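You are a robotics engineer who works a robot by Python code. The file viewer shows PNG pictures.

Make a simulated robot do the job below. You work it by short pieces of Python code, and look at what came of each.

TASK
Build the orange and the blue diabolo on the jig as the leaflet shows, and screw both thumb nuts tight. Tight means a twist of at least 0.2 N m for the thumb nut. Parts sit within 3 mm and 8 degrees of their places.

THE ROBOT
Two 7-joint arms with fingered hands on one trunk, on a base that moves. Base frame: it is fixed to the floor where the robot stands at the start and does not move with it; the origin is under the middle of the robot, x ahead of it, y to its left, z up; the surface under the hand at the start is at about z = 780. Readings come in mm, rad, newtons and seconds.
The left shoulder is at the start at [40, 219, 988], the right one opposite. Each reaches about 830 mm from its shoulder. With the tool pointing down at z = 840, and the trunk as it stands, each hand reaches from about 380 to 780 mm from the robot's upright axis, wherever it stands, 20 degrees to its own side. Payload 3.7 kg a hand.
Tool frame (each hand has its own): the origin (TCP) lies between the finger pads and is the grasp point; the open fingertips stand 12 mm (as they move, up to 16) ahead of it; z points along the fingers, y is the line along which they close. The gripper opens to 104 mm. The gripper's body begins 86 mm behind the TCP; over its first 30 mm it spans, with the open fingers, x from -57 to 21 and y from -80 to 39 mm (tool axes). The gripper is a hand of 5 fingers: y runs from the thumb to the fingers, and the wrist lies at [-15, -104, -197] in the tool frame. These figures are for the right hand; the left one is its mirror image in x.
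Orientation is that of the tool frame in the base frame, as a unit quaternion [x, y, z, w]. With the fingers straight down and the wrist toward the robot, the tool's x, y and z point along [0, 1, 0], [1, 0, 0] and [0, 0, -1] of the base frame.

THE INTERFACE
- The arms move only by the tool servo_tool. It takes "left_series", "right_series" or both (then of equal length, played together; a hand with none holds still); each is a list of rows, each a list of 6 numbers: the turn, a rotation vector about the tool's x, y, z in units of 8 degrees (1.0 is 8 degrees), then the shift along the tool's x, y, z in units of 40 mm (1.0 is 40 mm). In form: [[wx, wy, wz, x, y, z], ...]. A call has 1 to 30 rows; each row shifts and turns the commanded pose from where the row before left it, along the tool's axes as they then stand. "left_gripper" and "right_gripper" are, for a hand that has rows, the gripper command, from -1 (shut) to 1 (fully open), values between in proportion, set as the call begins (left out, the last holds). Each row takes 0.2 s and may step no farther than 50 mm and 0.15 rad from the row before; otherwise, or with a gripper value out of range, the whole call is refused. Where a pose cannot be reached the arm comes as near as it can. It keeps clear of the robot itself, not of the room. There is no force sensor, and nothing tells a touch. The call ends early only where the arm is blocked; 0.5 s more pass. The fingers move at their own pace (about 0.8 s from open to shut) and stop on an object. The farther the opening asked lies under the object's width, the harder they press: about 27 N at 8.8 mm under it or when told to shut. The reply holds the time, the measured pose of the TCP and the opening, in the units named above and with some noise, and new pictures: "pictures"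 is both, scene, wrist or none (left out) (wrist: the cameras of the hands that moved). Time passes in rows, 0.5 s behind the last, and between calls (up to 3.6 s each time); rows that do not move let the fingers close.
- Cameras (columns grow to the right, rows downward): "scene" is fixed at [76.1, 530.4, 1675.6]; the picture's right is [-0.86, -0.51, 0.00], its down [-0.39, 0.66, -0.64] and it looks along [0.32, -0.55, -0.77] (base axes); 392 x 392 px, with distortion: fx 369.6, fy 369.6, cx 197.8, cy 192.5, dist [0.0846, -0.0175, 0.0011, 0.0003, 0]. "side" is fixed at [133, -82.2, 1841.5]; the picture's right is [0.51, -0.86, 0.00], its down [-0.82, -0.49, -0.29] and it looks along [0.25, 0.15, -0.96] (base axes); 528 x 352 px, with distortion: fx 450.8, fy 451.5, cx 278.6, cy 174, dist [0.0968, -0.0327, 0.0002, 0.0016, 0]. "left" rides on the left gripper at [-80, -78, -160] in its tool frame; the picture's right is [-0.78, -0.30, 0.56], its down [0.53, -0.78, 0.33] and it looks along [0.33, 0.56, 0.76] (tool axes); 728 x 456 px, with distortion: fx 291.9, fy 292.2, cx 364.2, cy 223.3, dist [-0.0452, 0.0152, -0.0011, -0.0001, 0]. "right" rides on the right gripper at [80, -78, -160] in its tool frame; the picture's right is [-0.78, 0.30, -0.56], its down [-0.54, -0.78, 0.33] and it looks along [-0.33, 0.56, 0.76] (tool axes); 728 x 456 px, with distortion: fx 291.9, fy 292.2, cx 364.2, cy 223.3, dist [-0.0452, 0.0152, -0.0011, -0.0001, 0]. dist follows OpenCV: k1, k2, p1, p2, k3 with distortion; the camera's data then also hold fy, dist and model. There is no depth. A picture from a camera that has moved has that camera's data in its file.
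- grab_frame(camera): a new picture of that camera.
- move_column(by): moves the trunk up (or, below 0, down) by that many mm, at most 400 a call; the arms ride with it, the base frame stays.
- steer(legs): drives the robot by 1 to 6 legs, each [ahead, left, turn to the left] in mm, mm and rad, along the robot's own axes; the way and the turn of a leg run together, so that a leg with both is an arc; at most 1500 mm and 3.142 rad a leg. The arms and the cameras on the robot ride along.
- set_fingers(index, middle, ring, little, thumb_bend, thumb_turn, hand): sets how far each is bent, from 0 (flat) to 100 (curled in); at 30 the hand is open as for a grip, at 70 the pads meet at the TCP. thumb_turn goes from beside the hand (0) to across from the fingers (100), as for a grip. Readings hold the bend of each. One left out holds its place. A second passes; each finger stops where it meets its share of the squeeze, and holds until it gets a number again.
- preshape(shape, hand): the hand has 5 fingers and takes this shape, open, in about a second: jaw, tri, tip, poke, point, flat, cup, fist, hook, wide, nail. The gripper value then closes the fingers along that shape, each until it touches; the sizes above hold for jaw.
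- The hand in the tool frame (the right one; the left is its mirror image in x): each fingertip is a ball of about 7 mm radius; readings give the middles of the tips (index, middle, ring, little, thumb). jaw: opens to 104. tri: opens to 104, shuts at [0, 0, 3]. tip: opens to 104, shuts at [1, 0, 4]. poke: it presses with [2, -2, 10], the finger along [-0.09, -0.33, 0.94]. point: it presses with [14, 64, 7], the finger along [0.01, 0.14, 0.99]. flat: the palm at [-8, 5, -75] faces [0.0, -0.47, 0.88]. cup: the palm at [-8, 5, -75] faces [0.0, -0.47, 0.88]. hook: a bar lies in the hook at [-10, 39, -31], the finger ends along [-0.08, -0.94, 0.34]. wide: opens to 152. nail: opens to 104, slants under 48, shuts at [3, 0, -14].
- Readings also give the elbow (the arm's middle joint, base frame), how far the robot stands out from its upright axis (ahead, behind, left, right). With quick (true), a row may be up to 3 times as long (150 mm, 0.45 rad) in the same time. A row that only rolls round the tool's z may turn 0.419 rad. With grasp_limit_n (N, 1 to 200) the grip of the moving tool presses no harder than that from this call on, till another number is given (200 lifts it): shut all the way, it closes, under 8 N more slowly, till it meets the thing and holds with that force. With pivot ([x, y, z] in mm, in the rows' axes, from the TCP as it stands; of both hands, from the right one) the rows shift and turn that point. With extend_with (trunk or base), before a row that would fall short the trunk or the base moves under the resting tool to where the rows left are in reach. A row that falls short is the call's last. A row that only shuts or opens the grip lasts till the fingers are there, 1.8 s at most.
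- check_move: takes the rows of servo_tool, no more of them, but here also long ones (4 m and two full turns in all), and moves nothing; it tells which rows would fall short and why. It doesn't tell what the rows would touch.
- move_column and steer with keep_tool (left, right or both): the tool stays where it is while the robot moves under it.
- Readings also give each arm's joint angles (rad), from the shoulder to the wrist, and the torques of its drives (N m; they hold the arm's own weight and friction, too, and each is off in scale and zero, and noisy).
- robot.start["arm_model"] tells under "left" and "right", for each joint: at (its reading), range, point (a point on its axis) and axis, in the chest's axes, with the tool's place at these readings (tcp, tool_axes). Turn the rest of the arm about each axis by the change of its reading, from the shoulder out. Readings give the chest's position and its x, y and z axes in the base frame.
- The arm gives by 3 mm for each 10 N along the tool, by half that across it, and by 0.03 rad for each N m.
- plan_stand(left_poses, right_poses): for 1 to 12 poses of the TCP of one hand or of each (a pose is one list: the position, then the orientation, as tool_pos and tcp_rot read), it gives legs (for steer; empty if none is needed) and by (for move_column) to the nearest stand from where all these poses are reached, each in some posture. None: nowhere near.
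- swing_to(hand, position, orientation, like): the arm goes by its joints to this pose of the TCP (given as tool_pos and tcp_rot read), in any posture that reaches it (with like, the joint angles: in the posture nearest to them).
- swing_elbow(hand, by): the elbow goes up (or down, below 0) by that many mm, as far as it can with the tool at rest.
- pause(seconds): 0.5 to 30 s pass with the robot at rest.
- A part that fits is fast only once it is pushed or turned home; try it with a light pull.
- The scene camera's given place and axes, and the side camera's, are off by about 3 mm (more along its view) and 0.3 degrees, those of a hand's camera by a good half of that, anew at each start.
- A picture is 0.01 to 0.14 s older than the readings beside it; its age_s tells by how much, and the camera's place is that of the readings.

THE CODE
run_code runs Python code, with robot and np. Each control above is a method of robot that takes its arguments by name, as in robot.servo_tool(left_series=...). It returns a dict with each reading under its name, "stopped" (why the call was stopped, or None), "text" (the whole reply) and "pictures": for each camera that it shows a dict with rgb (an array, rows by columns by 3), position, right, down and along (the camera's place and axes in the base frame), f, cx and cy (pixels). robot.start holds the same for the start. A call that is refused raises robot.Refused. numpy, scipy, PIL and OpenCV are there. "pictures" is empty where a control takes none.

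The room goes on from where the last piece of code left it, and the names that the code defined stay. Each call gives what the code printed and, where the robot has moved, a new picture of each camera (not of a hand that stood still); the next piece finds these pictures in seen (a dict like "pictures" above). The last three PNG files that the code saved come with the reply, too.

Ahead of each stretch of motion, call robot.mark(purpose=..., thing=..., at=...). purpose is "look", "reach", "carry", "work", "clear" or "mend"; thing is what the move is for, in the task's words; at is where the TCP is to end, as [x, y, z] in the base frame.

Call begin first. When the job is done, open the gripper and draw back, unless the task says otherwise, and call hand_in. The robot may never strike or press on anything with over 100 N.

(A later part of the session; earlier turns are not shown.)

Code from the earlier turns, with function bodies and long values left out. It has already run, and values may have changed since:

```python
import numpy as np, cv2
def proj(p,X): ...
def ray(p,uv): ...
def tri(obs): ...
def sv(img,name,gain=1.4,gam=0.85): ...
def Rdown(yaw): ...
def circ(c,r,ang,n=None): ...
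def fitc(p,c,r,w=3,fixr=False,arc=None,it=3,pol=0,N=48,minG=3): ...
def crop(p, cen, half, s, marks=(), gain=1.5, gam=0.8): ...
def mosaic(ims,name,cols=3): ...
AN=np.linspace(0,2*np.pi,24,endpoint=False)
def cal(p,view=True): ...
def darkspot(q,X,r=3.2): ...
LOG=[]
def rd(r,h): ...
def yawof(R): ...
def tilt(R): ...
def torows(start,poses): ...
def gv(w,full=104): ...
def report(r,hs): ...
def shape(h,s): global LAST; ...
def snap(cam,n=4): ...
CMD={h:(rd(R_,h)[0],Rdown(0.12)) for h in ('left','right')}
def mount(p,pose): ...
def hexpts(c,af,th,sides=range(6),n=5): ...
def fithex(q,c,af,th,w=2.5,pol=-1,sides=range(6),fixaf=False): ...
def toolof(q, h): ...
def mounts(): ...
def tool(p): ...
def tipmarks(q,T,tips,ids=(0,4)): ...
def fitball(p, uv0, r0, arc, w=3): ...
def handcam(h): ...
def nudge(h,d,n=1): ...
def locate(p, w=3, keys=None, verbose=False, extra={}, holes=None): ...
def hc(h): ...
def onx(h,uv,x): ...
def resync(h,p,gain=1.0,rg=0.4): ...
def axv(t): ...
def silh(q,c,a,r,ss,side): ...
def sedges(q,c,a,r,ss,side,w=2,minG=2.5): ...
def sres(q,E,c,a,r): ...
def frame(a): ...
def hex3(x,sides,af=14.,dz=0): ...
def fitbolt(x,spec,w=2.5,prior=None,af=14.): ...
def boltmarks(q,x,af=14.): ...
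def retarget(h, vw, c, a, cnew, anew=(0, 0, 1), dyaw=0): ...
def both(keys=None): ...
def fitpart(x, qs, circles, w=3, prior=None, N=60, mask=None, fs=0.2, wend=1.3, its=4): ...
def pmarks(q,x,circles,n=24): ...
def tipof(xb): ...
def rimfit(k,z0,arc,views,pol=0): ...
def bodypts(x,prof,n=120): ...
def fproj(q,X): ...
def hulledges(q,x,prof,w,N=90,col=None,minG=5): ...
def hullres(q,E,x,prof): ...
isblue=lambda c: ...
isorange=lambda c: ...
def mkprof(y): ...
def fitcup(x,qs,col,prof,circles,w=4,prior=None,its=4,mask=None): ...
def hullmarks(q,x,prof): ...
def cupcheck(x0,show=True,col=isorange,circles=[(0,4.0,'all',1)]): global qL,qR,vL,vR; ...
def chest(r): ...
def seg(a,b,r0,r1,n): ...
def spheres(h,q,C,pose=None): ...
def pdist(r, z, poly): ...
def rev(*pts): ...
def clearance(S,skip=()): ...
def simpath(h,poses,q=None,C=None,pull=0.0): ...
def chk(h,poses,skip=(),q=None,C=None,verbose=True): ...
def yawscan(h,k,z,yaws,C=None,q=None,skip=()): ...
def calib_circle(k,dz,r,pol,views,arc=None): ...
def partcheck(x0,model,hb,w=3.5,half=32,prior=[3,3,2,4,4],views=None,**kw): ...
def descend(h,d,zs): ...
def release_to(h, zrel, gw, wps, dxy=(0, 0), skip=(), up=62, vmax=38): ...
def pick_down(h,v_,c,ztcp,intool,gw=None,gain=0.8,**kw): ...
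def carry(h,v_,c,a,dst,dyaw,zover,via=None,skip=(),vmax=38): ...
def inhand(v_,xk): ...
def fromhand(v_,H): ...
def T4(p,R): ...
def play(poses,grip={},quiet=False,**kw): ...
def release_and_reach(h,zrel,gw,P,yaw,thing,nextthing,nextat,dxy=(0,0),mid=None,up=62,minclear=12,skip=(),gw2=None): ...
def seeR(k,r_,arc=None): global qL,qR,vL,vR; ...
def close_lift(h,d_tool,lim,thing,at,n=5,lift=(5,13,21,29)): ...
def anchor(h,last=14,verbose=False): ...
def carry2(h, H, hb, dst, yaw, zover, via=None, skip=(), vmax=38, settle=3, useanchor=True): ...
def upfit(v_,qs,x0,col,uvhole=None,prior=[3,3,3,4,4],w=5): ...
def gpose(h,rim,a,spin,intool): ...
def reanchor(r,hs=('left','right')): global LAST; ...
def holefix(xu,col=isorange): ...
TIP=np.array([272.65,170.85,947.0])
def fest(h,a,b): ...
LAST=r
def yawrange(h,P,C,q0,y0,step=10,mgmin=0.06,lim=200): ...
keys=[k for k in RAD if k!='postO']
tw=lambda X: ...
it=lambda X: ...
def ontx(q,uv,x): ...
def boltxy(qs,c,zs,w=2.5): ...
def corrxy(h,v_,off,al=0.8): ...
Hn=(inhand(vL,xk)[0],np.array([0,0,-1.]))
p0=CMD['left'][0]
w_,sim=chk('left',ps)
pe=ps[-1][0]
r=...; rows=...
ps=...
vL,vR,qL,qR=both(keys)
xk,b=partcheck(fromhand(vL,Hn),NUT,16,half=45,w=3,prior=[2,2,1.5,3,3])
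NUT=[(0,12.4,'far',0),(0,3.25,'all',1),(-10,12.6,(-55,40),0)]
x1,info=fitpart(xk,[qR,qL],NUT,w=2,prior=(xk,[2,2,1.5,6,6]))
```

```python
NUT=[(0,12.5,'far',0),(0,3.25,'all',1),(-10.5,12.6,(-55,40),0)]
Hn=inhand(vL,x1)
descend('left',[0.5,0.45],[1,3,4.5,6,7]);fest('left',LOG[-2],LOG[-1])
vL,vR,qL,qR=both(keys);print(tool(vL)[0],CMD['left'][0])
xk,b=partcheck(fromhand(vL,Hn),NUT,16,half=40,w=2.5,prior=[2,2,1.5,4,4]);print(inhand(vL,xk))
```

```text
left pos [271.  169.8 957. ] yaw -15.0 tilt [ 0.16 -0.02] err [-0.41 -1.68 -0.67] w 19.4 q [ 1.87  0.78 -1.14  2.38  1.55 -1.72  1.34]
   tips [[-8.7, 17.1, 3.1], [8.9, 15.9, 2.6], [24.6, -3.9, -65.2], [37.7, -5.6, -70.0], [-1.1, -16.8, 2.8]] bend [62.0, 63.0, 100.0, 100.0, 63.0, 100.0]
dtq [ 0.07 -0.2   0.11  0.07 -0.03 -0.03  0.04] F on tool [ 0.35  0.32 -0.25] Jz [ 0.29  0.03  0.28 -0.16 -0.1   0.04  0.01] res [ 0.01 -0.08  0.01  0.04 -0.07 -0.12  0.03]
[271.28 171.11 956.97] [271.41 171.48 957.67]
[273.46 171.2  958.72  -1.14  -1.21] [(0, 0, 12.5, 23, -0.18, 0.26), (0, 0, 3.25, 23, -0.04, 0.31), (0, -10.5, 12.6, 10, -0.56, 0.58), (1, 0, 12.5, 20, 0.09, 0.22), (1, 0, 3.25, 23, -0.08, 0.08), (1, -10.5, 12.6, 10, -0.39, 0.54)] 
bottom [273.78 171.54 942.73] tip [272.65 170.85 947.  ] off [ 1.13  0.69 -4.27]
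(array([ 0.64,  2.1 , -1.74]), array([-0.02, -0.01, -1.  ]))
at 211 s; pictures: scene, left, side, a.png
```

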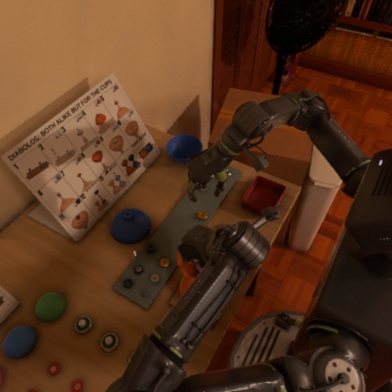

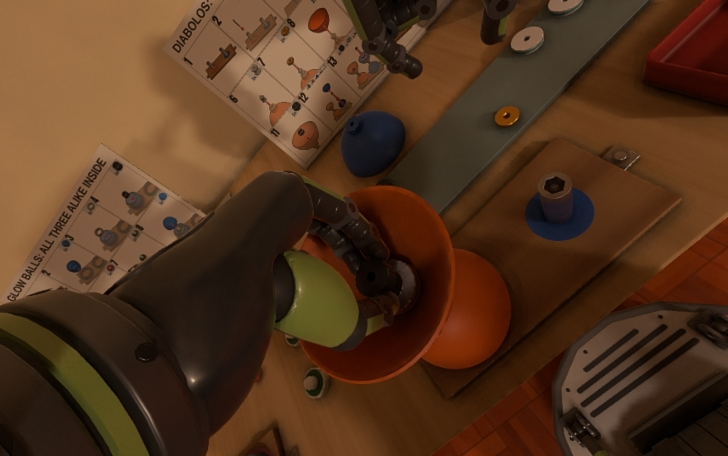

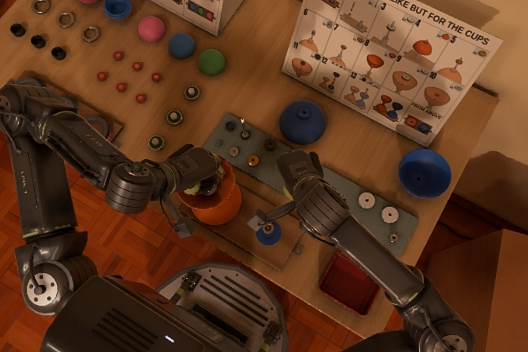

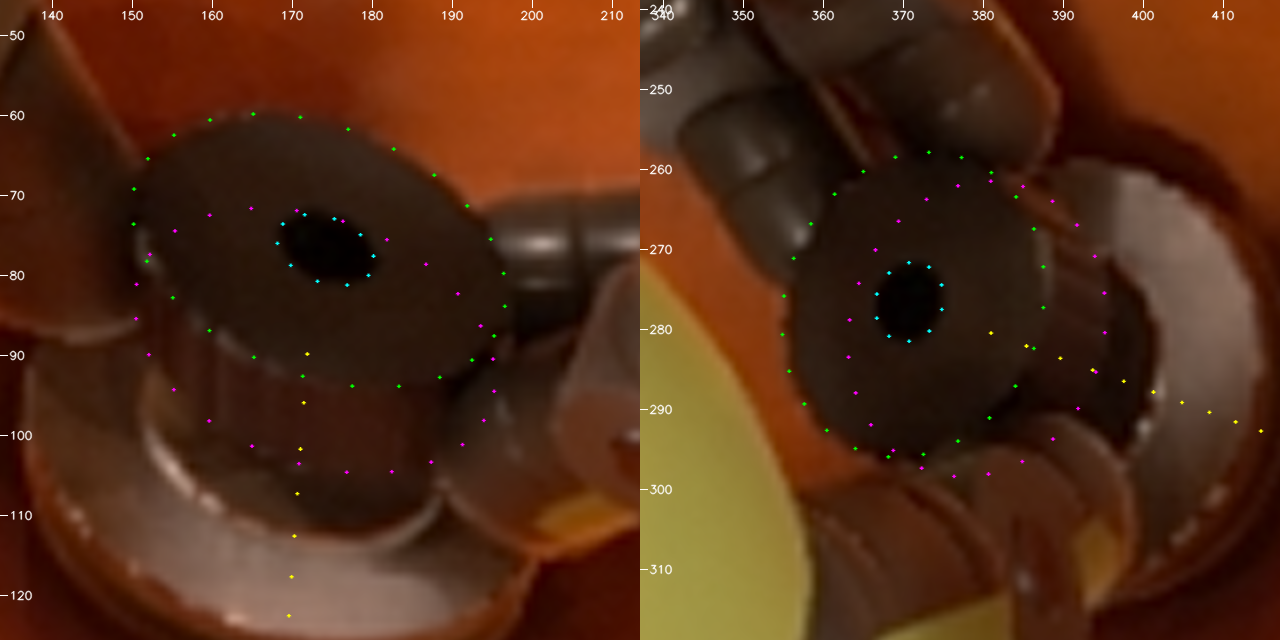

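```python
Hn=inhand(vL,xk)
descend('left',[-0.6,-0.3],[1,2,3]);fest('left',LOG[-3],LOG[-1])
vL,vR,qL,qR=both(keys);print(tool(vL)[0],CMD['left'][0])
xk,b=partcheck(fromhand(vL,Hn),NUT,16,half=40,w=2.5,prior=[2,2,1.5,4,4]);print(inhand(vL,xk))
def nutpx(q,c):
    f_=fitc(q,c,3.25,2.5,pol=1,N=32);return proj(q,f_[0])[0]
print(nutpx(qR,xk[:3]),nutpx(qL,xk[:3]))
```

```text
left pos [269.3 171.3 954. ] yaw -14.8 tilt [ 0.16 -0.02] err [-1.51  0.12 -0.67] w 19.3 q [ 1.87  0.78 -1.14  2.39  1.54 -1.72  1.35]
   tips [[-8.7, 17.1, 3.1], [8.5, 16.4, 2.7], [24.6, -3.9, -65.2], [37.7, -5.6, -70.0], [0.4, -16.6, 2.8]] bend [62.0, 63.0, 100.0, 100.0, 63.0, 100.0]
dtq [-0.08  0.77  0.34  0.09  0.14 -0.1  -0.06] F on tool [ 0.8  -1.94 -0.83] Jz [ 0.29  0.03  0.28 -0.16 -0.1   0.03  0.01] res [-0.3   0.31  0.27  0.03  0.05  0.27  0.01]
[270.29 171.48 954.11] [270.81 171.18 954.67]
[272.06 171.78 956.75   0.13   1.91] [(0, 0, 12.5, 23, 0.18, 0.23), (0, 0, 3.25, 23, -0.09, 0.11), (0, -10.5, 12.6, 14, -0.29, 0.38), (1, 0, 12.5, 19, -0.09, 0.25), (1, 0, 3.25, 23, -0.06, 0.22), (1, -10.5, 12.6, 11, 0.0, 0.22)] 
bottom [272.02 171.25 940.76] tip [272.65 170.85 947.  ] off [-0.63  0.4  -6.24]
(array([ 0.75,  1.64, -2.64]), array([ 0.03, -0.  , -1.  ]))
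[171.39  77.6 ] [369.68 276.76]
at 212 s; pictures: scene, side, a.png
```

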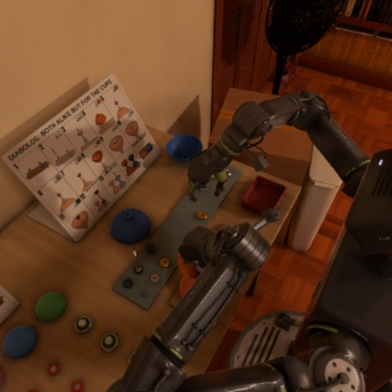

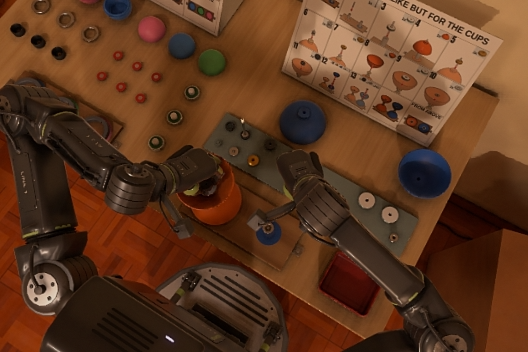

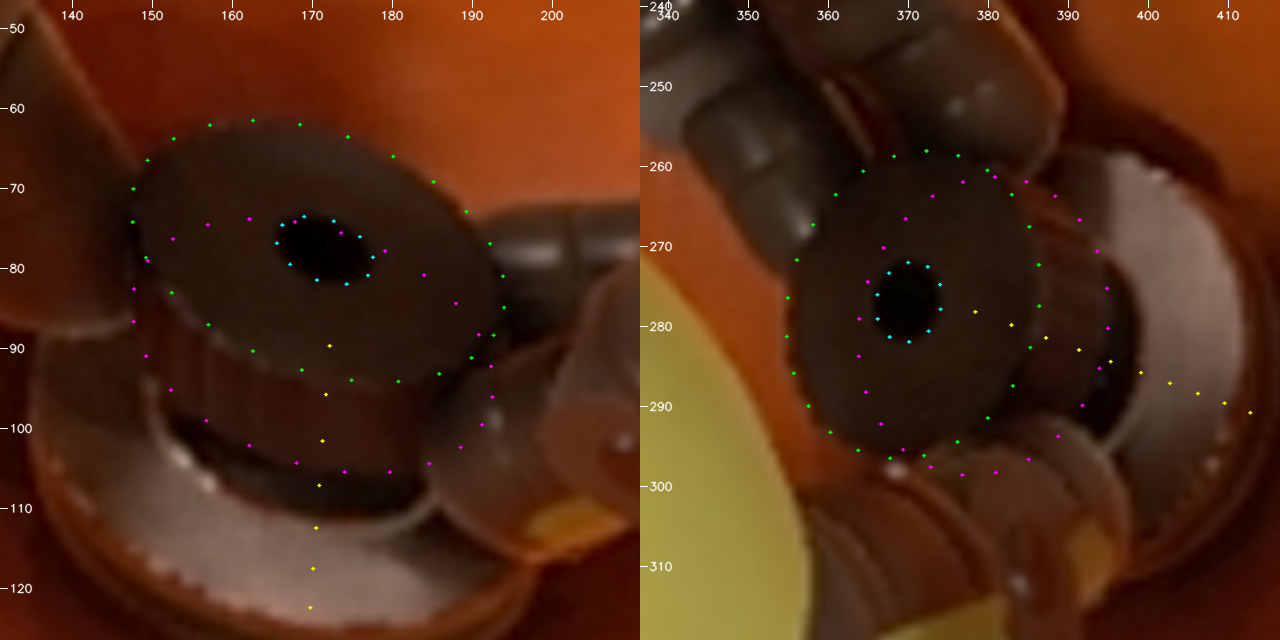

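```python
def turnposes(axis_xy,piv,y0,y1,z0,z1,wmax=22,ramp=(0.45,0.8)):
    D=y1-y0;n=2*len(ramp);w=np.array(list(ramp)+list(ramp[::-1]))
    while abs(D)/w.sum()>wmax: w=np.r_[ramp,np.ones(len(w)-2*len(ramp)+1),ramp[::-1]]
    t=np.cumsum(w)/w.sum()
    return [(np.r_[axis_xy,z0+(z1-z0)*a]-Rdown(y0+D*a)@np.r_[piv,0],Rdown(y0+D*a)) for a in t]
piv=np.array([0.6,1.7]);p0,R=CMD['left'];AX=(p0+R@np.r_[piv,0])[:2];print(AX,yawof(R),tilt(R))
ps=turnposes(0.5*(AX+TIP[:2]),piv,yawof(R),-150,p0[2]-0.7,p0[2]-1.4,wmax=14)
w_,sim=chk('left',ps);print(np.round(torows(CMD['left'],ps),3))
robot.mark(purpose='work',thing='thumb nut',at=[273,171,950])
try:
    play({'left':ps});fest('left',LOG[-2],LOG[-1])
    vL,vR,qL,qR=both(keys);print(tool(vL)[0],CMD['left'][0],LAST['left_elbow'])
    x0=xk.copy();x0[3:]=0
    xk,b=partcheck(x0,NUT,16,half=40,w=2.5,prior=[2,2,1.5,4,4]);print(inhand(vL,xk),nutpx(qR,xk[:3]),nutpx(qL,xk[:3]))
except robot.Refused as e: print('refused',e)
```

```text
[272.61 171.32] -15.000000000000002 [0. 0.]
left rows 12 ikerr 0.0 margin 0.06 {'O': (4, 7, 43), 'arm': (77,), 'table': (102, 9, 7), 'b2': (156, 11, 40)}
[[ 0.    0.    0.72 -0.    0.    0.02]
 [ 0.    0.    1.29  0.01 -0.    0.  ]
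 [ 0.    0.    1.61  0.01 -0.    0.  ]
 [ 0.    0.    1.61  0.01 -0.    0.  ]
 [ 0.    0.    1.61  0.01 -0.    0.  ]
 [ 0.    0.    1.61  0.01 -0.    0.  ]
 [ 0.    0.    1.61  0.01 -0.    0.  ]
 [ 0.    0.    1.61  0.01 -0.    0.  ]
 [ 0.    0.    1.61  0.01 -0.    0.  ]
 [ 0.    0.    1.61  0.01 -0.    0.  ]
 [ 0.    0.    1.29  0.01 -0.    0.  ]
 [ 0.    0.    0.72  0.   -0.    0.  ]]
left pos [273.7 172.5 953. ] yaw -150.4 tilt [ 0.2  -0.12] err [-0.1   0.05 -0.27] w 19.4 q [ 1.59  0.57 -1.06  1.71  2.35 -1.91 -1.16]
   tips [[-8.1, 15.9, 4.4], [9.1, 16.5, 4.0], [24.6, -3.9, -65.2], [37.7, -5.6, -70.0], [0.4, -16.6, 2.8]] bend [63.0, 63.0, 100.0, 100.0, 63.0, 100.0]
dtq [ 2.88  0.49  0.09  2.05  0.93 -0.15 -0.02] F on tool [ 6.82 -3.25 -5.87] Jz [ 0.3   0.    0.25 -0.07  0.09  0.03  0.01] res [ 1.39  0.26 -1.15  1.03 -0.76  0.55 -0.34]
[273.37 172.42 952.69] [273.8  172.45 953.27] [252.3, 437.2, 1007.7]
[272.49 171.41 956.47  -0.58  -1.76] [(0, 0, 12.5, 13, 0.06, 0.82), (0, 0, 3.25, 8, 0.27, 0.46), (0, -10.5, 12.6, 3, 0.09, 0.54), (1, 0, 12.5, 18, 0.19, 0.3), (1, 0, 3.25, 23, -0.11, 0.11), (1, -10.5, 12.6, 6, 0.15, 0.15)] 
bottom [272.65 171.9  940.48] tip [272.65 170.85 947.  ] off [ 0.    1.05 -6.52]
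(array([ 0.45,  1.26, -3.79]), array([ 0.03,  0.02, -1.  ])) [175.63  76.3 ] [369.47 276.8 ]
at 215 s; pictures: scene, left, side, a.png
```

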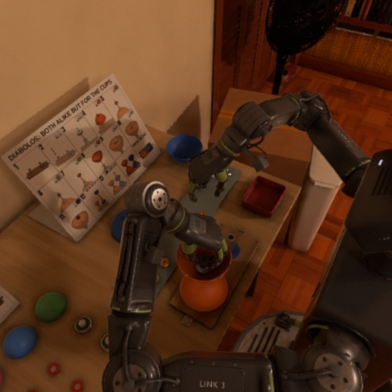

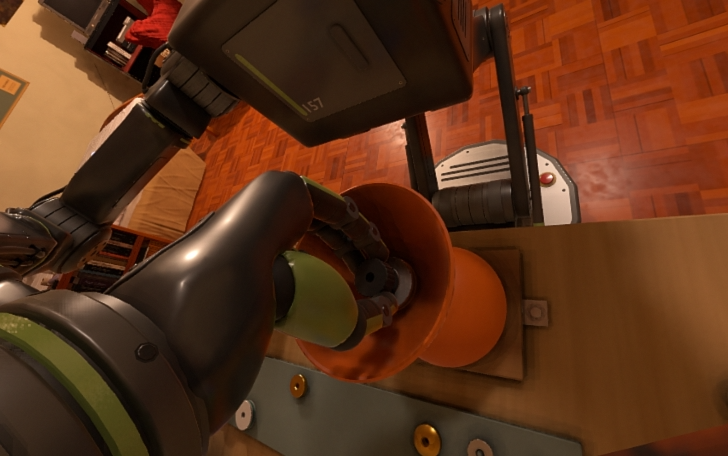

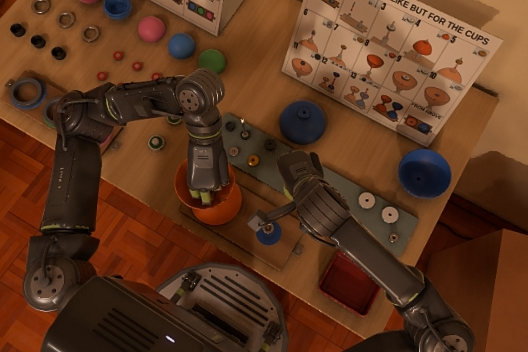

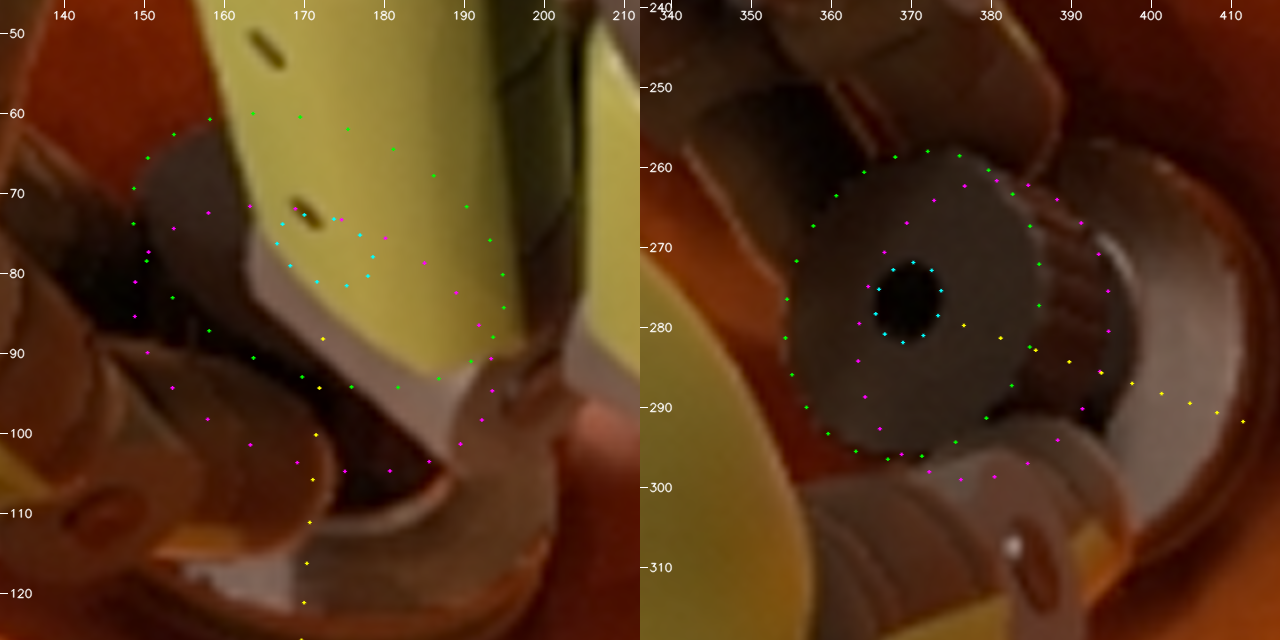

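```python
AXO=TIP[:2].copy()
def back(h,axis,y1,z,gw=33,pv=None):
    pv=piv if pv is None else pv
    p0,R=CMD[h];y0=YAW[h]
    ps=[(p0,R)]+turnposes(axis,pv,y0,y1,p0[2],z,wmax=23,ramp=(0.55,));YAW[h]=y1
    return play({h:ps},{h:gv(gw)},quiet=True)
def fwd(h,axis,y1,dz,lim=8,wmax=21,pv=None,n0=2):
    pv=piv if pv is None else pv
    p0,R=CMD[h];y0=YAW[h]
    ps=[(p0,R)]*n0+turnposes(axis,pv,y0,y1,p0[2],p0[2]-dz,wmax=wmax,ramp=(0.5,));YAW[h]=y1
    return play({h:ps},{h:-1},quiet=True,grasp_limit_n=lim)
YAW={'left':-150.}
chk('left',turnposes(AXO,piv,-150,0,953,954))
r=back('left',AXO,-2,954.0);report(r,['left'])
def nutlook(z,axis,show=True):
    global vL,vR,qL,qR
    vL,vR,qL,qR=both(keys)
    x0=np.r_[axis,z,0,0];x,info=fitpart(x0,[qR,qL],NUT,w=2.5,prior=(x0,[1.5,1.5,2,2,2]))
    o=[(q,nutpx(q,x[:3])) for q in(qR,qL)];X,e=tri(o)
    xd0=np.r_[axis,934.2,0,0];xd,_=fitpart(xd0,[qR,qL],[(0,18.9,(-60,60),0),(-8,19,(-60,60),0)][:1],w=2,prior=(xd0,[1,1,1,1,1]))
    print('nut',x,'hole',X,e.round(1),'in tool',inhand(vL,x)[0],'tcp',tool(vL)[0],'cmd',CMD['left'][0])
    if show: mosaic([crop(q,proj(q,x[:3]-[0,0,8])[0],44,9,pmarks(q,x,NUT),2.4) for q in (qR,qL)],'a.png')
    return x,X
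xk,X=nutlook(956.3,AXO)
```

```text
left rows 9 ikerr 0.0 margin 0.13 {'O': (4, 0, 43), 'arm': (34,), 'table': (115, 0, 4), 'B': (158, 0, 41)}
left pos [270.4 170.5 953.8] yaw -2.3 tilt [ 0.16 -0.17] err [-0.53  0.19 -0.2 ] w 33.3 q [ 2.06  0.73 -1.34  2.38  1.57 -1.72  1.61]
   tips [[-9.2, 23.4, 3.9], [8.2, 23.9, 4.0], [25.1, -7.8, -55.1], [36.2, -7.9, -62.0], [-0.3, -25.8, 3.1]] bend [57.0, 57.0, 95.0, 96.0, 58.0, 100.0]
nut [272.75 170.72 956.54   0.91   1.04] hole [272.73 170.61 956.73] [ 0.1 -0.1  0.1  0. ] in tool [ 0.    1.96 -2.95] tcp [270.8  170.79 953.59] cmd [270.93 170.31 954.  ]
at 218 s; pictures: scene, left, side, a.png
```

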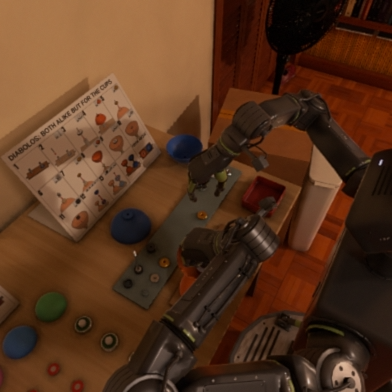

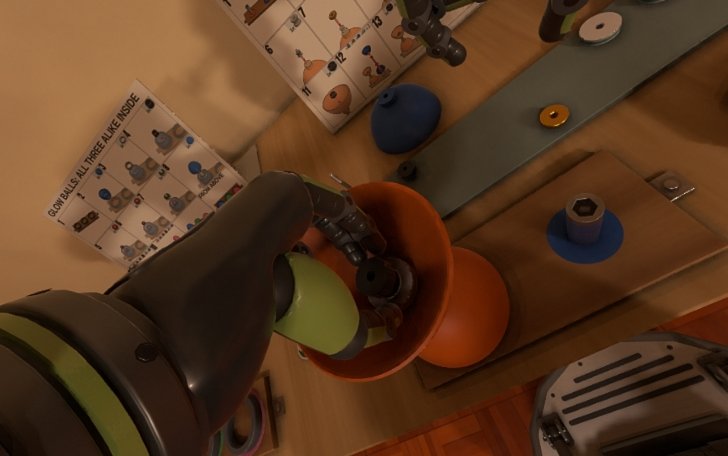

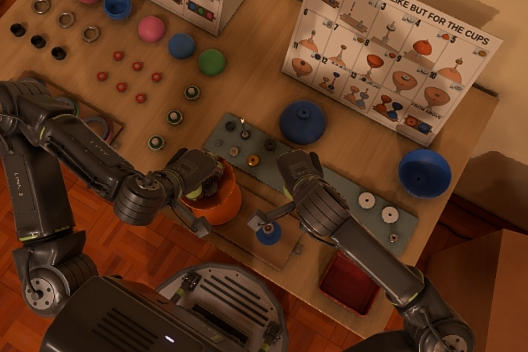

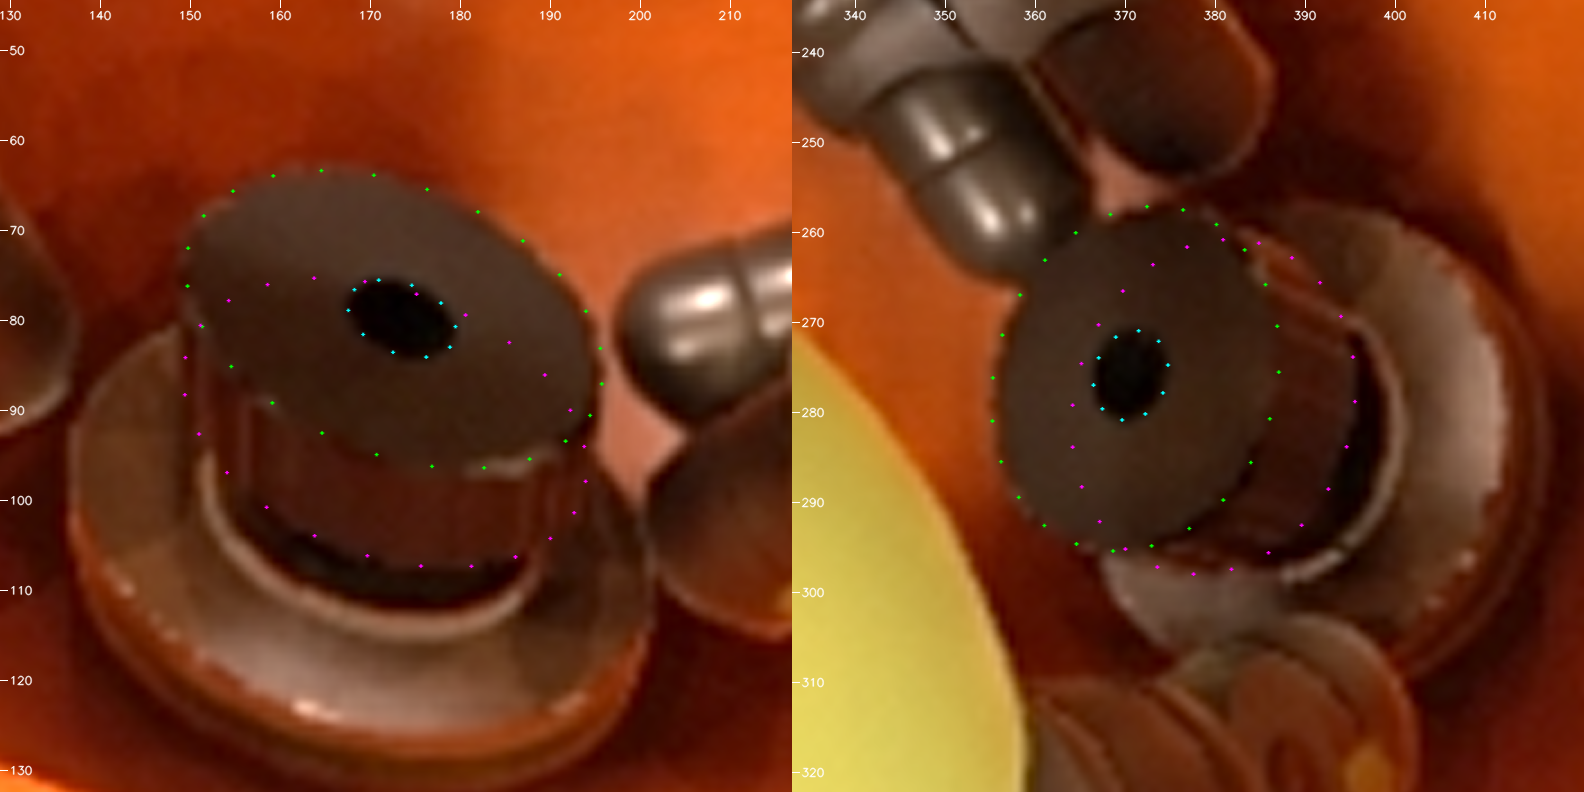

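```python
piv=np.array([0.4,1.5]);HZ=[(135,X[2],x1[2])]
tot=135
for k in range(2):
    r=fwd('left',AXO,-158,0.9);tot+=156
    print('fwd',r['time_s'],r['left_tool_pos'],round(yawof(rd(r,'left')[1]),1),r['left_width'],r['left_joint torques'],r['left_fingertips'][0],r['left_fingertips'][1],r['left_fingertips'][4],r['stopped'])
    r=back('left',AXO,-2,CMD['left'][0][2]+0.5)
    xk,X=nutlook(xk[2]-0.4,AXO);HZ.append((tot,X[2],xk[2]))
print(HZ)
```

```text
fwd 222.4 [272.1, 170.8, 953.6] -158.0 17.3 [12.96, 1.43, 4.84, -0.33, 0.54, 0.11, 0.05] [-8.7, 15.3, 4.2] [8.7, 16.1, 3.4] [0.6, -17.1, 3.4] None
nut [272.73 171.11 955.2    1.    -0.74] hole [273.01 171.4  954.98] [-0.3  0.3 -0.4 -0.2] in tool [ 0.6   1.52 -2.77] tcp [271.18 170.56 952.43] cmd [271.14 170.5  953.6 ]
fwd 228.4 [271.4, 170.7, 951.5] -158.1 17.8 [13.66, 1.07, 4.48, -0.2, 0.49, 0.2, 0.1] [-9.4, 15.8, 4.1] [9.1, 15.8, 4.3] [-0.1, -17.0, 3.5] None
nut [272.82 171.29 955.07   1.22   0.43] hole [272.91 171.43 954.95] [-0.1  0.1 -0.1 -0. ] in tool [ 2.43  3.18 -2.43] tcp [269.54 168.98 952.64] cmd [271.14 170.5  953.2 ]
[(135, np.float64(956.7318356738895), np.float64(967.278363195477)), (291, np.float64(954.9827393815301), np.float64(955.198706952736)), (447, np.float64(954.9459914095503), np.float64(955.0661342679151))]
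at 232 s; pictures: scene, side, a.png
```

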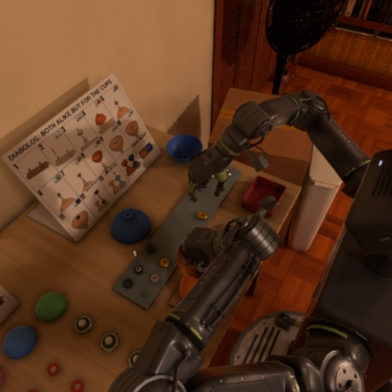

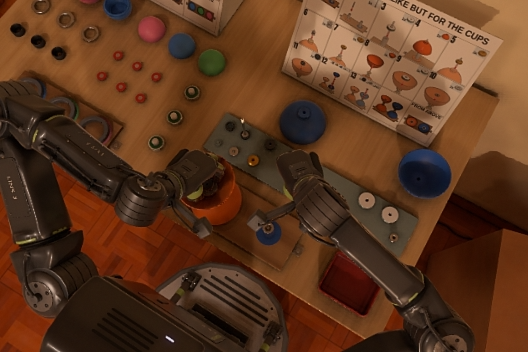

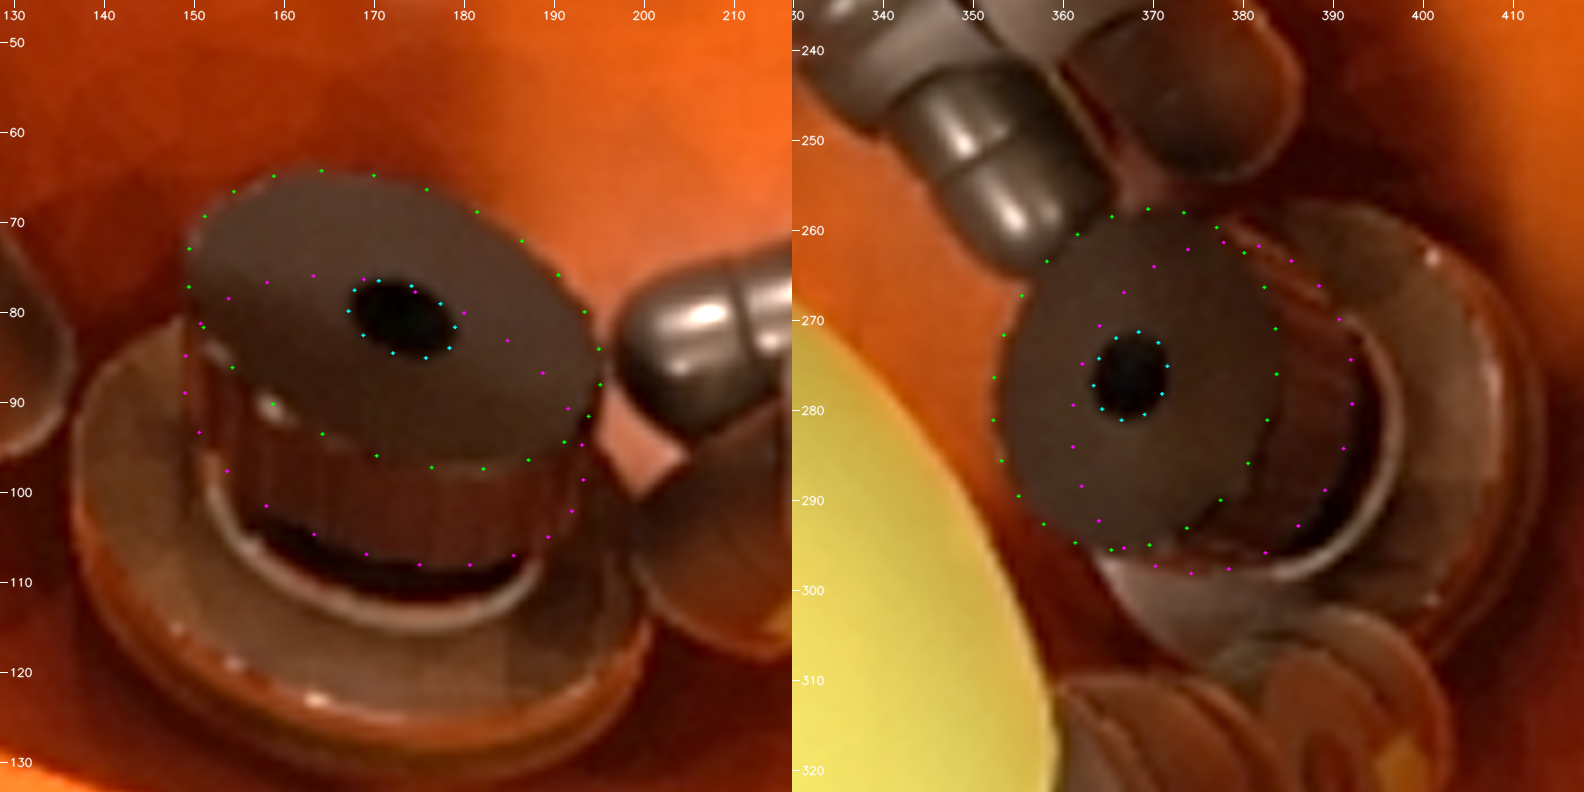

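```python
def zaxis(q,uv,axis):
    o=q['position'];d=ray(q,uv)[0];t=((axis-o[:2])@d[:2])/(d[:2]@d[:2]);return o[2]+t*d[2]
def quicklook(h,z,axis,n=1):
    global vL,vR,qL,qR
    vR=snap('right',n);vL=snap('left',n);locate(vR,keys=keys);locate(vL,keys=keys);qL=cal(vL);qR=cal(vR)
    qo,qh,vh=(qR,qL,vL) if h=='left' else (qL,qR,vR)
    c=np.r_[axis,z];uo=nutpx(qo,c);zo=zaxis(qo,uo,axis)
    fh=fitc(qh,c,3.25,4,pol=1,N=32)[0];T=tool(vh);it_=T[1].T@(fh-T[0])
    # where the hand truly is, taking the nut to stand on the axis
    ptrue=c-T[1]@it_
    return zo,uo,it_,ptrue
AXO=np.array([272.75,170.95]);zn=955.7
zo,uo,it_,pt=quicklook('left',zn,AXO);print(zo,uo,it_,pt,CMD['left'][0])
SL=[]
def cycle(h,axis,yhi,ylo,lim=8):
    global zn,tot,pt
    p,R=CMD[h];CMD[h]=(p+0.7*(pt-p),R)
    p,R=CMD[h];p1=np.r_[axis,zn-2.9]-R@np.r_[piv,0]
    ps=[(p1,R)]*2+turnposes(axis,piv,YAW[h],ylo,p1[2],p1[2]-0.5,wmax=21,ramp=(0.5,));dy=YAW[h]-ylo;YAW[h]=ylo
    r=play({h:ps},{h:-1},quiet=True,grasp_limit_n=lim);tot+=dy;t=np.array(r[h+'_fingertips'])[[0,1,4]]
    print('fwd %.1f'%r['time_s'],(rd(r,h)[0]-CMD[h][0]).round(1),'yaw %.1f'%yawof(rd(r,h)[1]),r[h+'_width'],r[h+'_joint torques'][4:],'tips x',t[:,0],r['stopped'])
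    SL.append(r[h+'_joint torques'])
    return r
def rewind(h,axis,yhi):
    global zn,pt
    r=back(h,axis,yhi,CMD[h][0][2])
    zo,uo,it_,pt=quicklook(h,zn-0.43,axis);zn=0.5*(zn-0.43+zo);print('   tot',tot,'z %.2f'%zo,uo,'in tool',it_,'true-cmd',pt-CMD[h][0]);return zo
for k in range(4):
    cycle('left',AXO,-2,-158);rewind('left',AXO,-2)
mosaic([crop(q,proj(q,np.r_[AXO,948])[0],44,9,[],2.4) for q in (qR,qL)],'a.png')
```

```text
955.5938167677195 [173.26  80.51] [ 2.13  2.88 -3.06] [269.78 168.93 952.65] [271.14 170.5  953.2 ]
fwd 235.2 [ 1.1 -1.  -0.2] yaw -158.0 18.1 [0.58, 0.33, 0.1] tips x [-9.3  8.9 -0.8] None
   tot 603 z 955.18 [173.57  81.07] in tool [ 0.15  0.33 -3.69] true-cmd [ 1.18  0.21 -0.72]
fwd 241.2 [-0.7 -0.2 -0. ] yaw -158.2 16.4 [0.68, 0.19, 0.05] tips x [-8.7  9.3 -0.4] None
   tot 759 z 954.80 [173.19  81.22] in tool [ 1.77  0.72 -3.22] true-cmd [ 0.72 -1.41 -0.24]
fwd 246.7 [-0.7 -0.8  0.8] yaw -158.0 18.4 [0.74, 0.22, 0.08] tips x [-9.5  9.5 -0.4] None
   tot 915 z 954.46 [173.27  81.85] in tool [ 1.53 -0.07 -3.36] true-cmd [ 1.55 -1.2  -0.39]
fwd 252.4 [-1.3 -1.3  0.3] yaw -158.1 20.0 [0.58, 0.2, 0.11] tips x [-8.   8.4 -0.1] None
   tot 1071 z 953.96 [173.23  82.34] in tool [-0.97  0.89 -3.15] true-cmd [ 0.67  1.34 -0.19]
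at 255 s; pictures: scene, side, a.png
```

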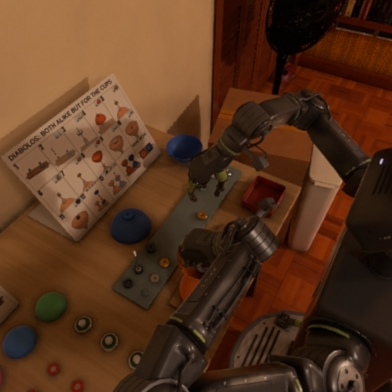

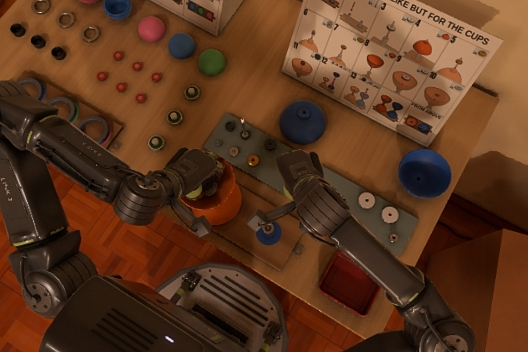

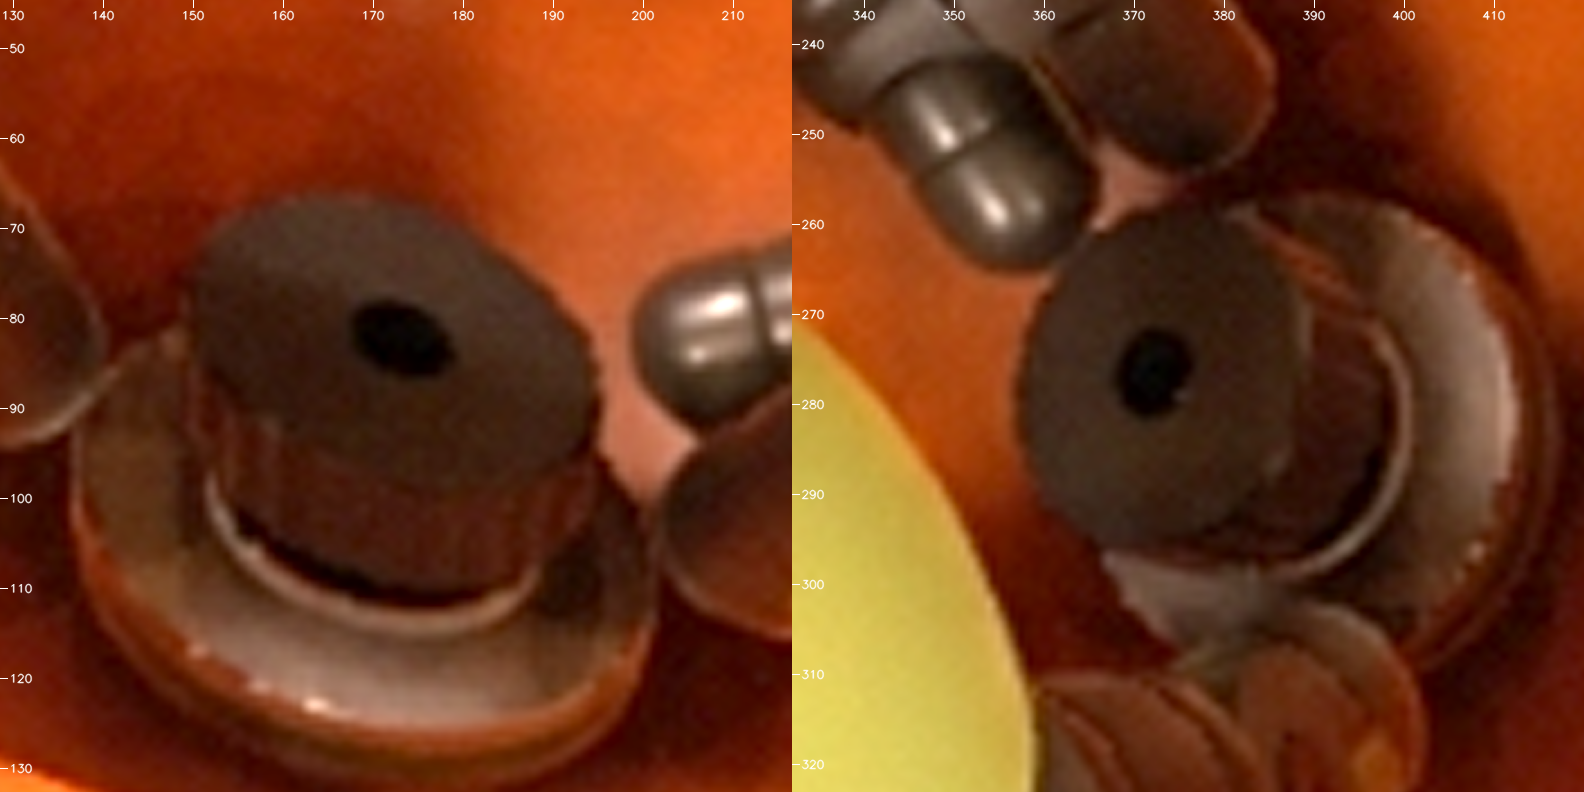

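```python
def cycle(h,axis,yhi,ylo,lim=8,gain=0.4):
    global zn,tot,pt
    p,R=CMD[h];CMD[h]=(p+gain*(pt-p),R)
    p,R=CMD[h];p1=np.r_[axis,zn-2.9]-R@np.r_[piv,0]
    ps=[(p1,R)]*2+turnposes(axis,piv,YAW[h],ylo,p1[2],p1[2]-0.5,wmax=21,ramp=(0.5,));dy=YAW[h]-ylo;YAW[h]=ylo
    r=play({h:ps},{h:-1},quiet=True,grasp_limit_n=lim);tot+=dy;t=np.array(r[h+'_fingertips'])[[0,1,4]]
    print('fwd %.1f'%r['time_s'],(rd(r,h)[0]-CMD[h][0]).round(1),'yaw %.1f'%yawof(rd(r,h)[1]),r[h+'_width'],r[h+'_joint torques'][4:],'tips',t[:,0],t[:,1],r['stopped'])
    SL.append(r[h+'_joint torques'])
    return r
zprev=953.96
for k in range(6):
    r=cycle('left',AXO,-2,-158);t=np.array(r['left_fingertips'])[[0,1,4]]
    if abs(r['left_joint torques'][6]-0.08)>0.1 or abs(t[2,0]+0.3-(t[0,0]+t[1,0])/2)>3 or r['stopped']: print('resistance');break
    zo=rewind('left',AXO,-2)
    if zprev-zo<0.12: print('stalled');break
    zprev=zo
vL,vR,qL,qR=both(keys)
mosaic([crop(q,proj(q,np.r_[AXO,948])[0],44,9,[],2.4) for q in (qR,qL)],'a.png')
```

```text
fwd 258.3 [-1.6 -1.3 -1.2] yaw -158.4 19.8 [0.49, 0.17, 0.04] tips [-8.7  8.   0.1] [ 16.2  13.8 -17.5] None
   tot 1227 z 953.61 [172.9   82.46] in tool [ 1.14  1.03 -2.62] true-cmd [ 0.46 -0.76  0.35]
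fwd 264.3 [-0.7 -1.9 -1.3] yaw -158.1 19.6 [0.64, 0.27, 0.03] tips [-7.4  7.8 -0.1] [ 14.8  14.9 -18.1] None
   tot 1383 z 953.02 [173.11  83.43] in tool [ 1.29  2.88 -4.26] true-cmd [-1.42 -0.82 -1.29]
fwd 270.6 [ 0.  -1.3  0. ] yaw -158.4 17.8 [0.57, 0.41, 0.05] tips [-8.1  9.3 -0.6] [ 13.9  15.1 -18.8] None
   tot 1539 z 952.51 [173.1   83.76] in tool [ 1.87  1.54 -3.57] true-cmd [-0.1  -1.47 -0.6 ]
fwd 276.7 [-2.5 -3.   3.9] yaw -158.7 12.2 [-0.08, -0.59, 0.23] tips [-6.3  8.6 -0.2] [11.3  7.8 -5.2] None
resistance
at 280 s; pictures: scene, left, side, a.png
```

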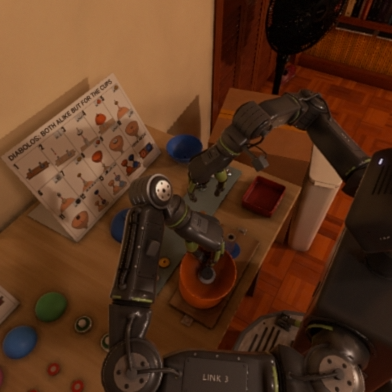

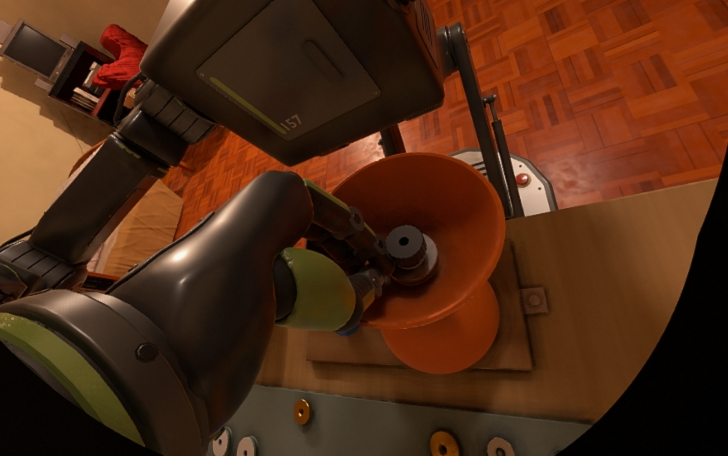

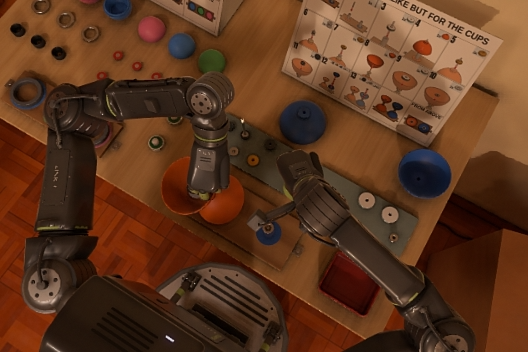

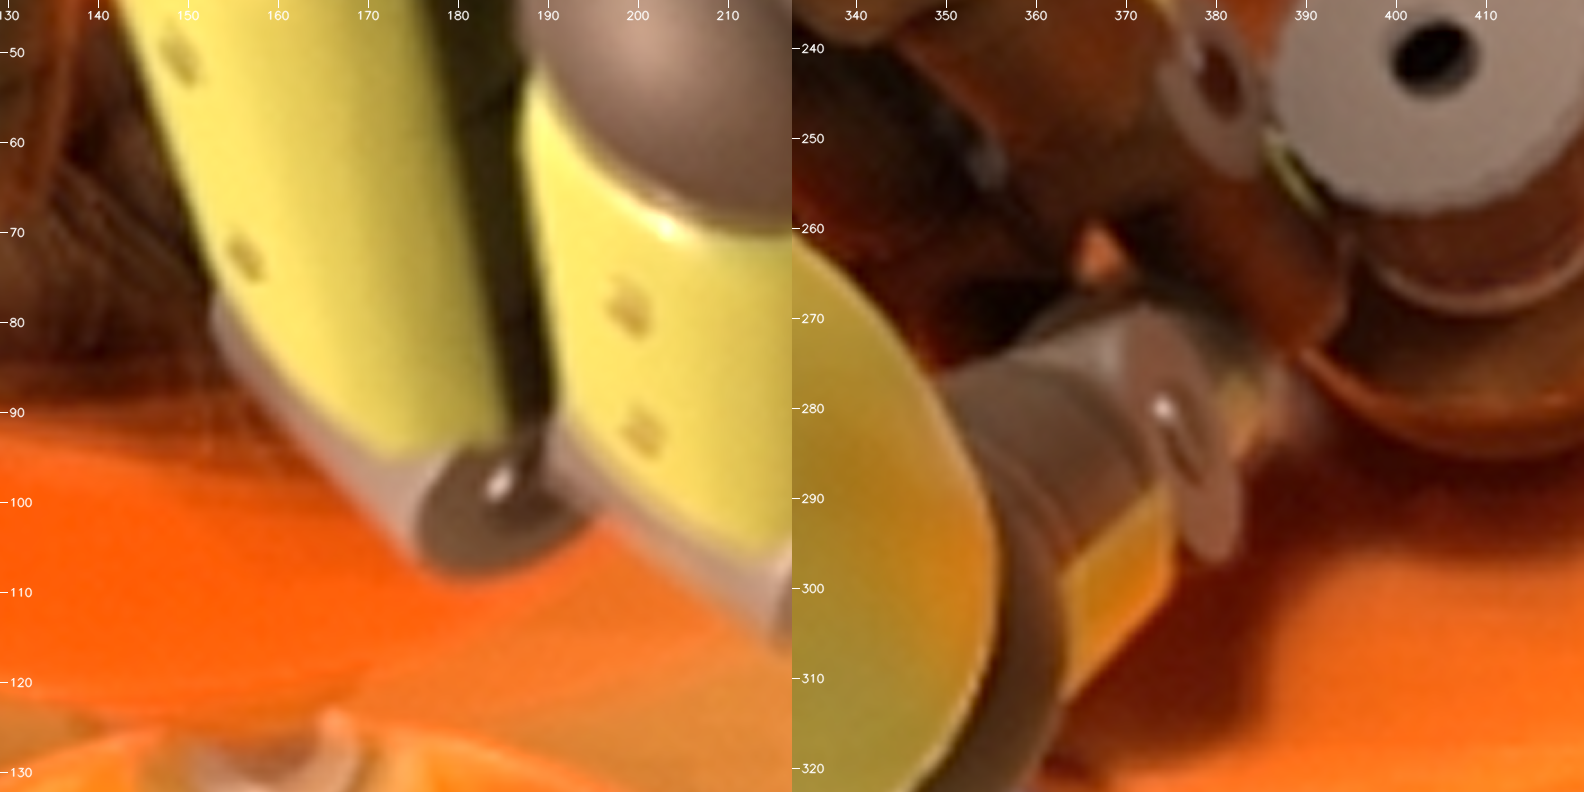

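```python
vL,vR,qL,qR=both(keys);vS=snap('side',8);qS=cal(vS);vC=snap('scene',8);qC=cal(vC)
print(list(vL['obs']),list(vR['obs']),tool(vL)[0],tilt(tool(vL)[1]),yawof(tool(vL)[1]),CMD['left'][0]);print(LAST['text'])
sv(cv2.resize(np.asarray(vR['rgb'],np.float32)[:300,:400],None,fx=4,fy=4,interpolation=cv2.INTER_CUBIC),'a.png',1.6)
sv(cv2.resize(np.asarray(vL['rgb'],np.float32)[120:420,240:600],None,fx=4,fy=4,interpolation=cv2.INTER_CUBIC),'b.png',1.8)
mosaic([crop(qS,proj(qS,np.r_[AXO,900])[0],60,7,[proj(qS,[np.r_[AXO,z] for z in range(790,960,20)])],1.8),crop(qC,proj(qC,np.r_[AXO,900])[0],60,7,[proj(qC,[np.r_[AXO,z] for z in range(790,960,20)])],1.6)],'c.png')
```

```text
[] ['sw2', 'postB', 'ringB', 'cd1', 'nut1'] [269.99 174.65 949.48] [-1.09  1.75] -158.5451960063629 [273.99 171.88 949.18]
time_s: 276.7
left_tool_pos: [271.5, 168.9, 953.1]
left_tcp_rot: [0.826, -0.564, -0.001, 0.008]
left_width: 12.2
left_shape: tri
left_bend: [68.0, 70.0, 100.0, 100.0, 65.0, 100.0]
left_fingertips: [[-6.3, 11.3, 2.8], [8.6, 7.8, 1.9], [24.5, -4.3, -65.9], [38.8, -6.3, -71.1], [-0.2, -5.2, -0.7]]
left_joint angles: [1.714, 0.572, -1.251, 1.681, 2.445, -1.88, -1.363]
left_joint torques: [11.58, 1.07, 3.47, 0.1, -0.08, -0.59, 0.23]
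left_elbow: [249.9, 437.7, 1042.1]
right_tool_pos: [352.6, 20.7, 969.8]
right_tcp_rot: [0.361, 0.932, -0.001, -0.001]
right_width: 42.3
right_shape: tip
right_bend: [53.0, 93.0, 95.0, 96.0, 52.0, 100.0]
right_fingertips: [[0.4, 29.1, 4.4], [-9.3, -2.9, -46.5], [-25.3, -6.6, -55.5], [-35.9, -7.5, -62.5], [0.1, -30.0, 3.5]]
right_joint angles: [1.73, 0.616, -1.141, 1.957, -1.581, 1.447, -2.59]
right_joint torques: [13.99, -0.22, 6.61, -1.11, -0.37, -0.67, -0.03]
right_elbow: [238.4, -325.3, 1042.0]
left joints allow a turn about the tool's z of: [1.571, -5.061]
trunk travel left (down, up): [-228.0, 244.0]
robot x, y, heading: [-59.3, 67.2, -0.0]
stands out: [497.0, 426.0, 447.0, 461.0]
chest position: [-62.0, 62.9, 993.5]
chest axes: [[1.0, -0.0039, -0.0013], [0.0039, 1.0, 0.0007], [0.0013, -0.0007, 1.0]]
at 294 s; pictures: a.png, b.png, c.png
```

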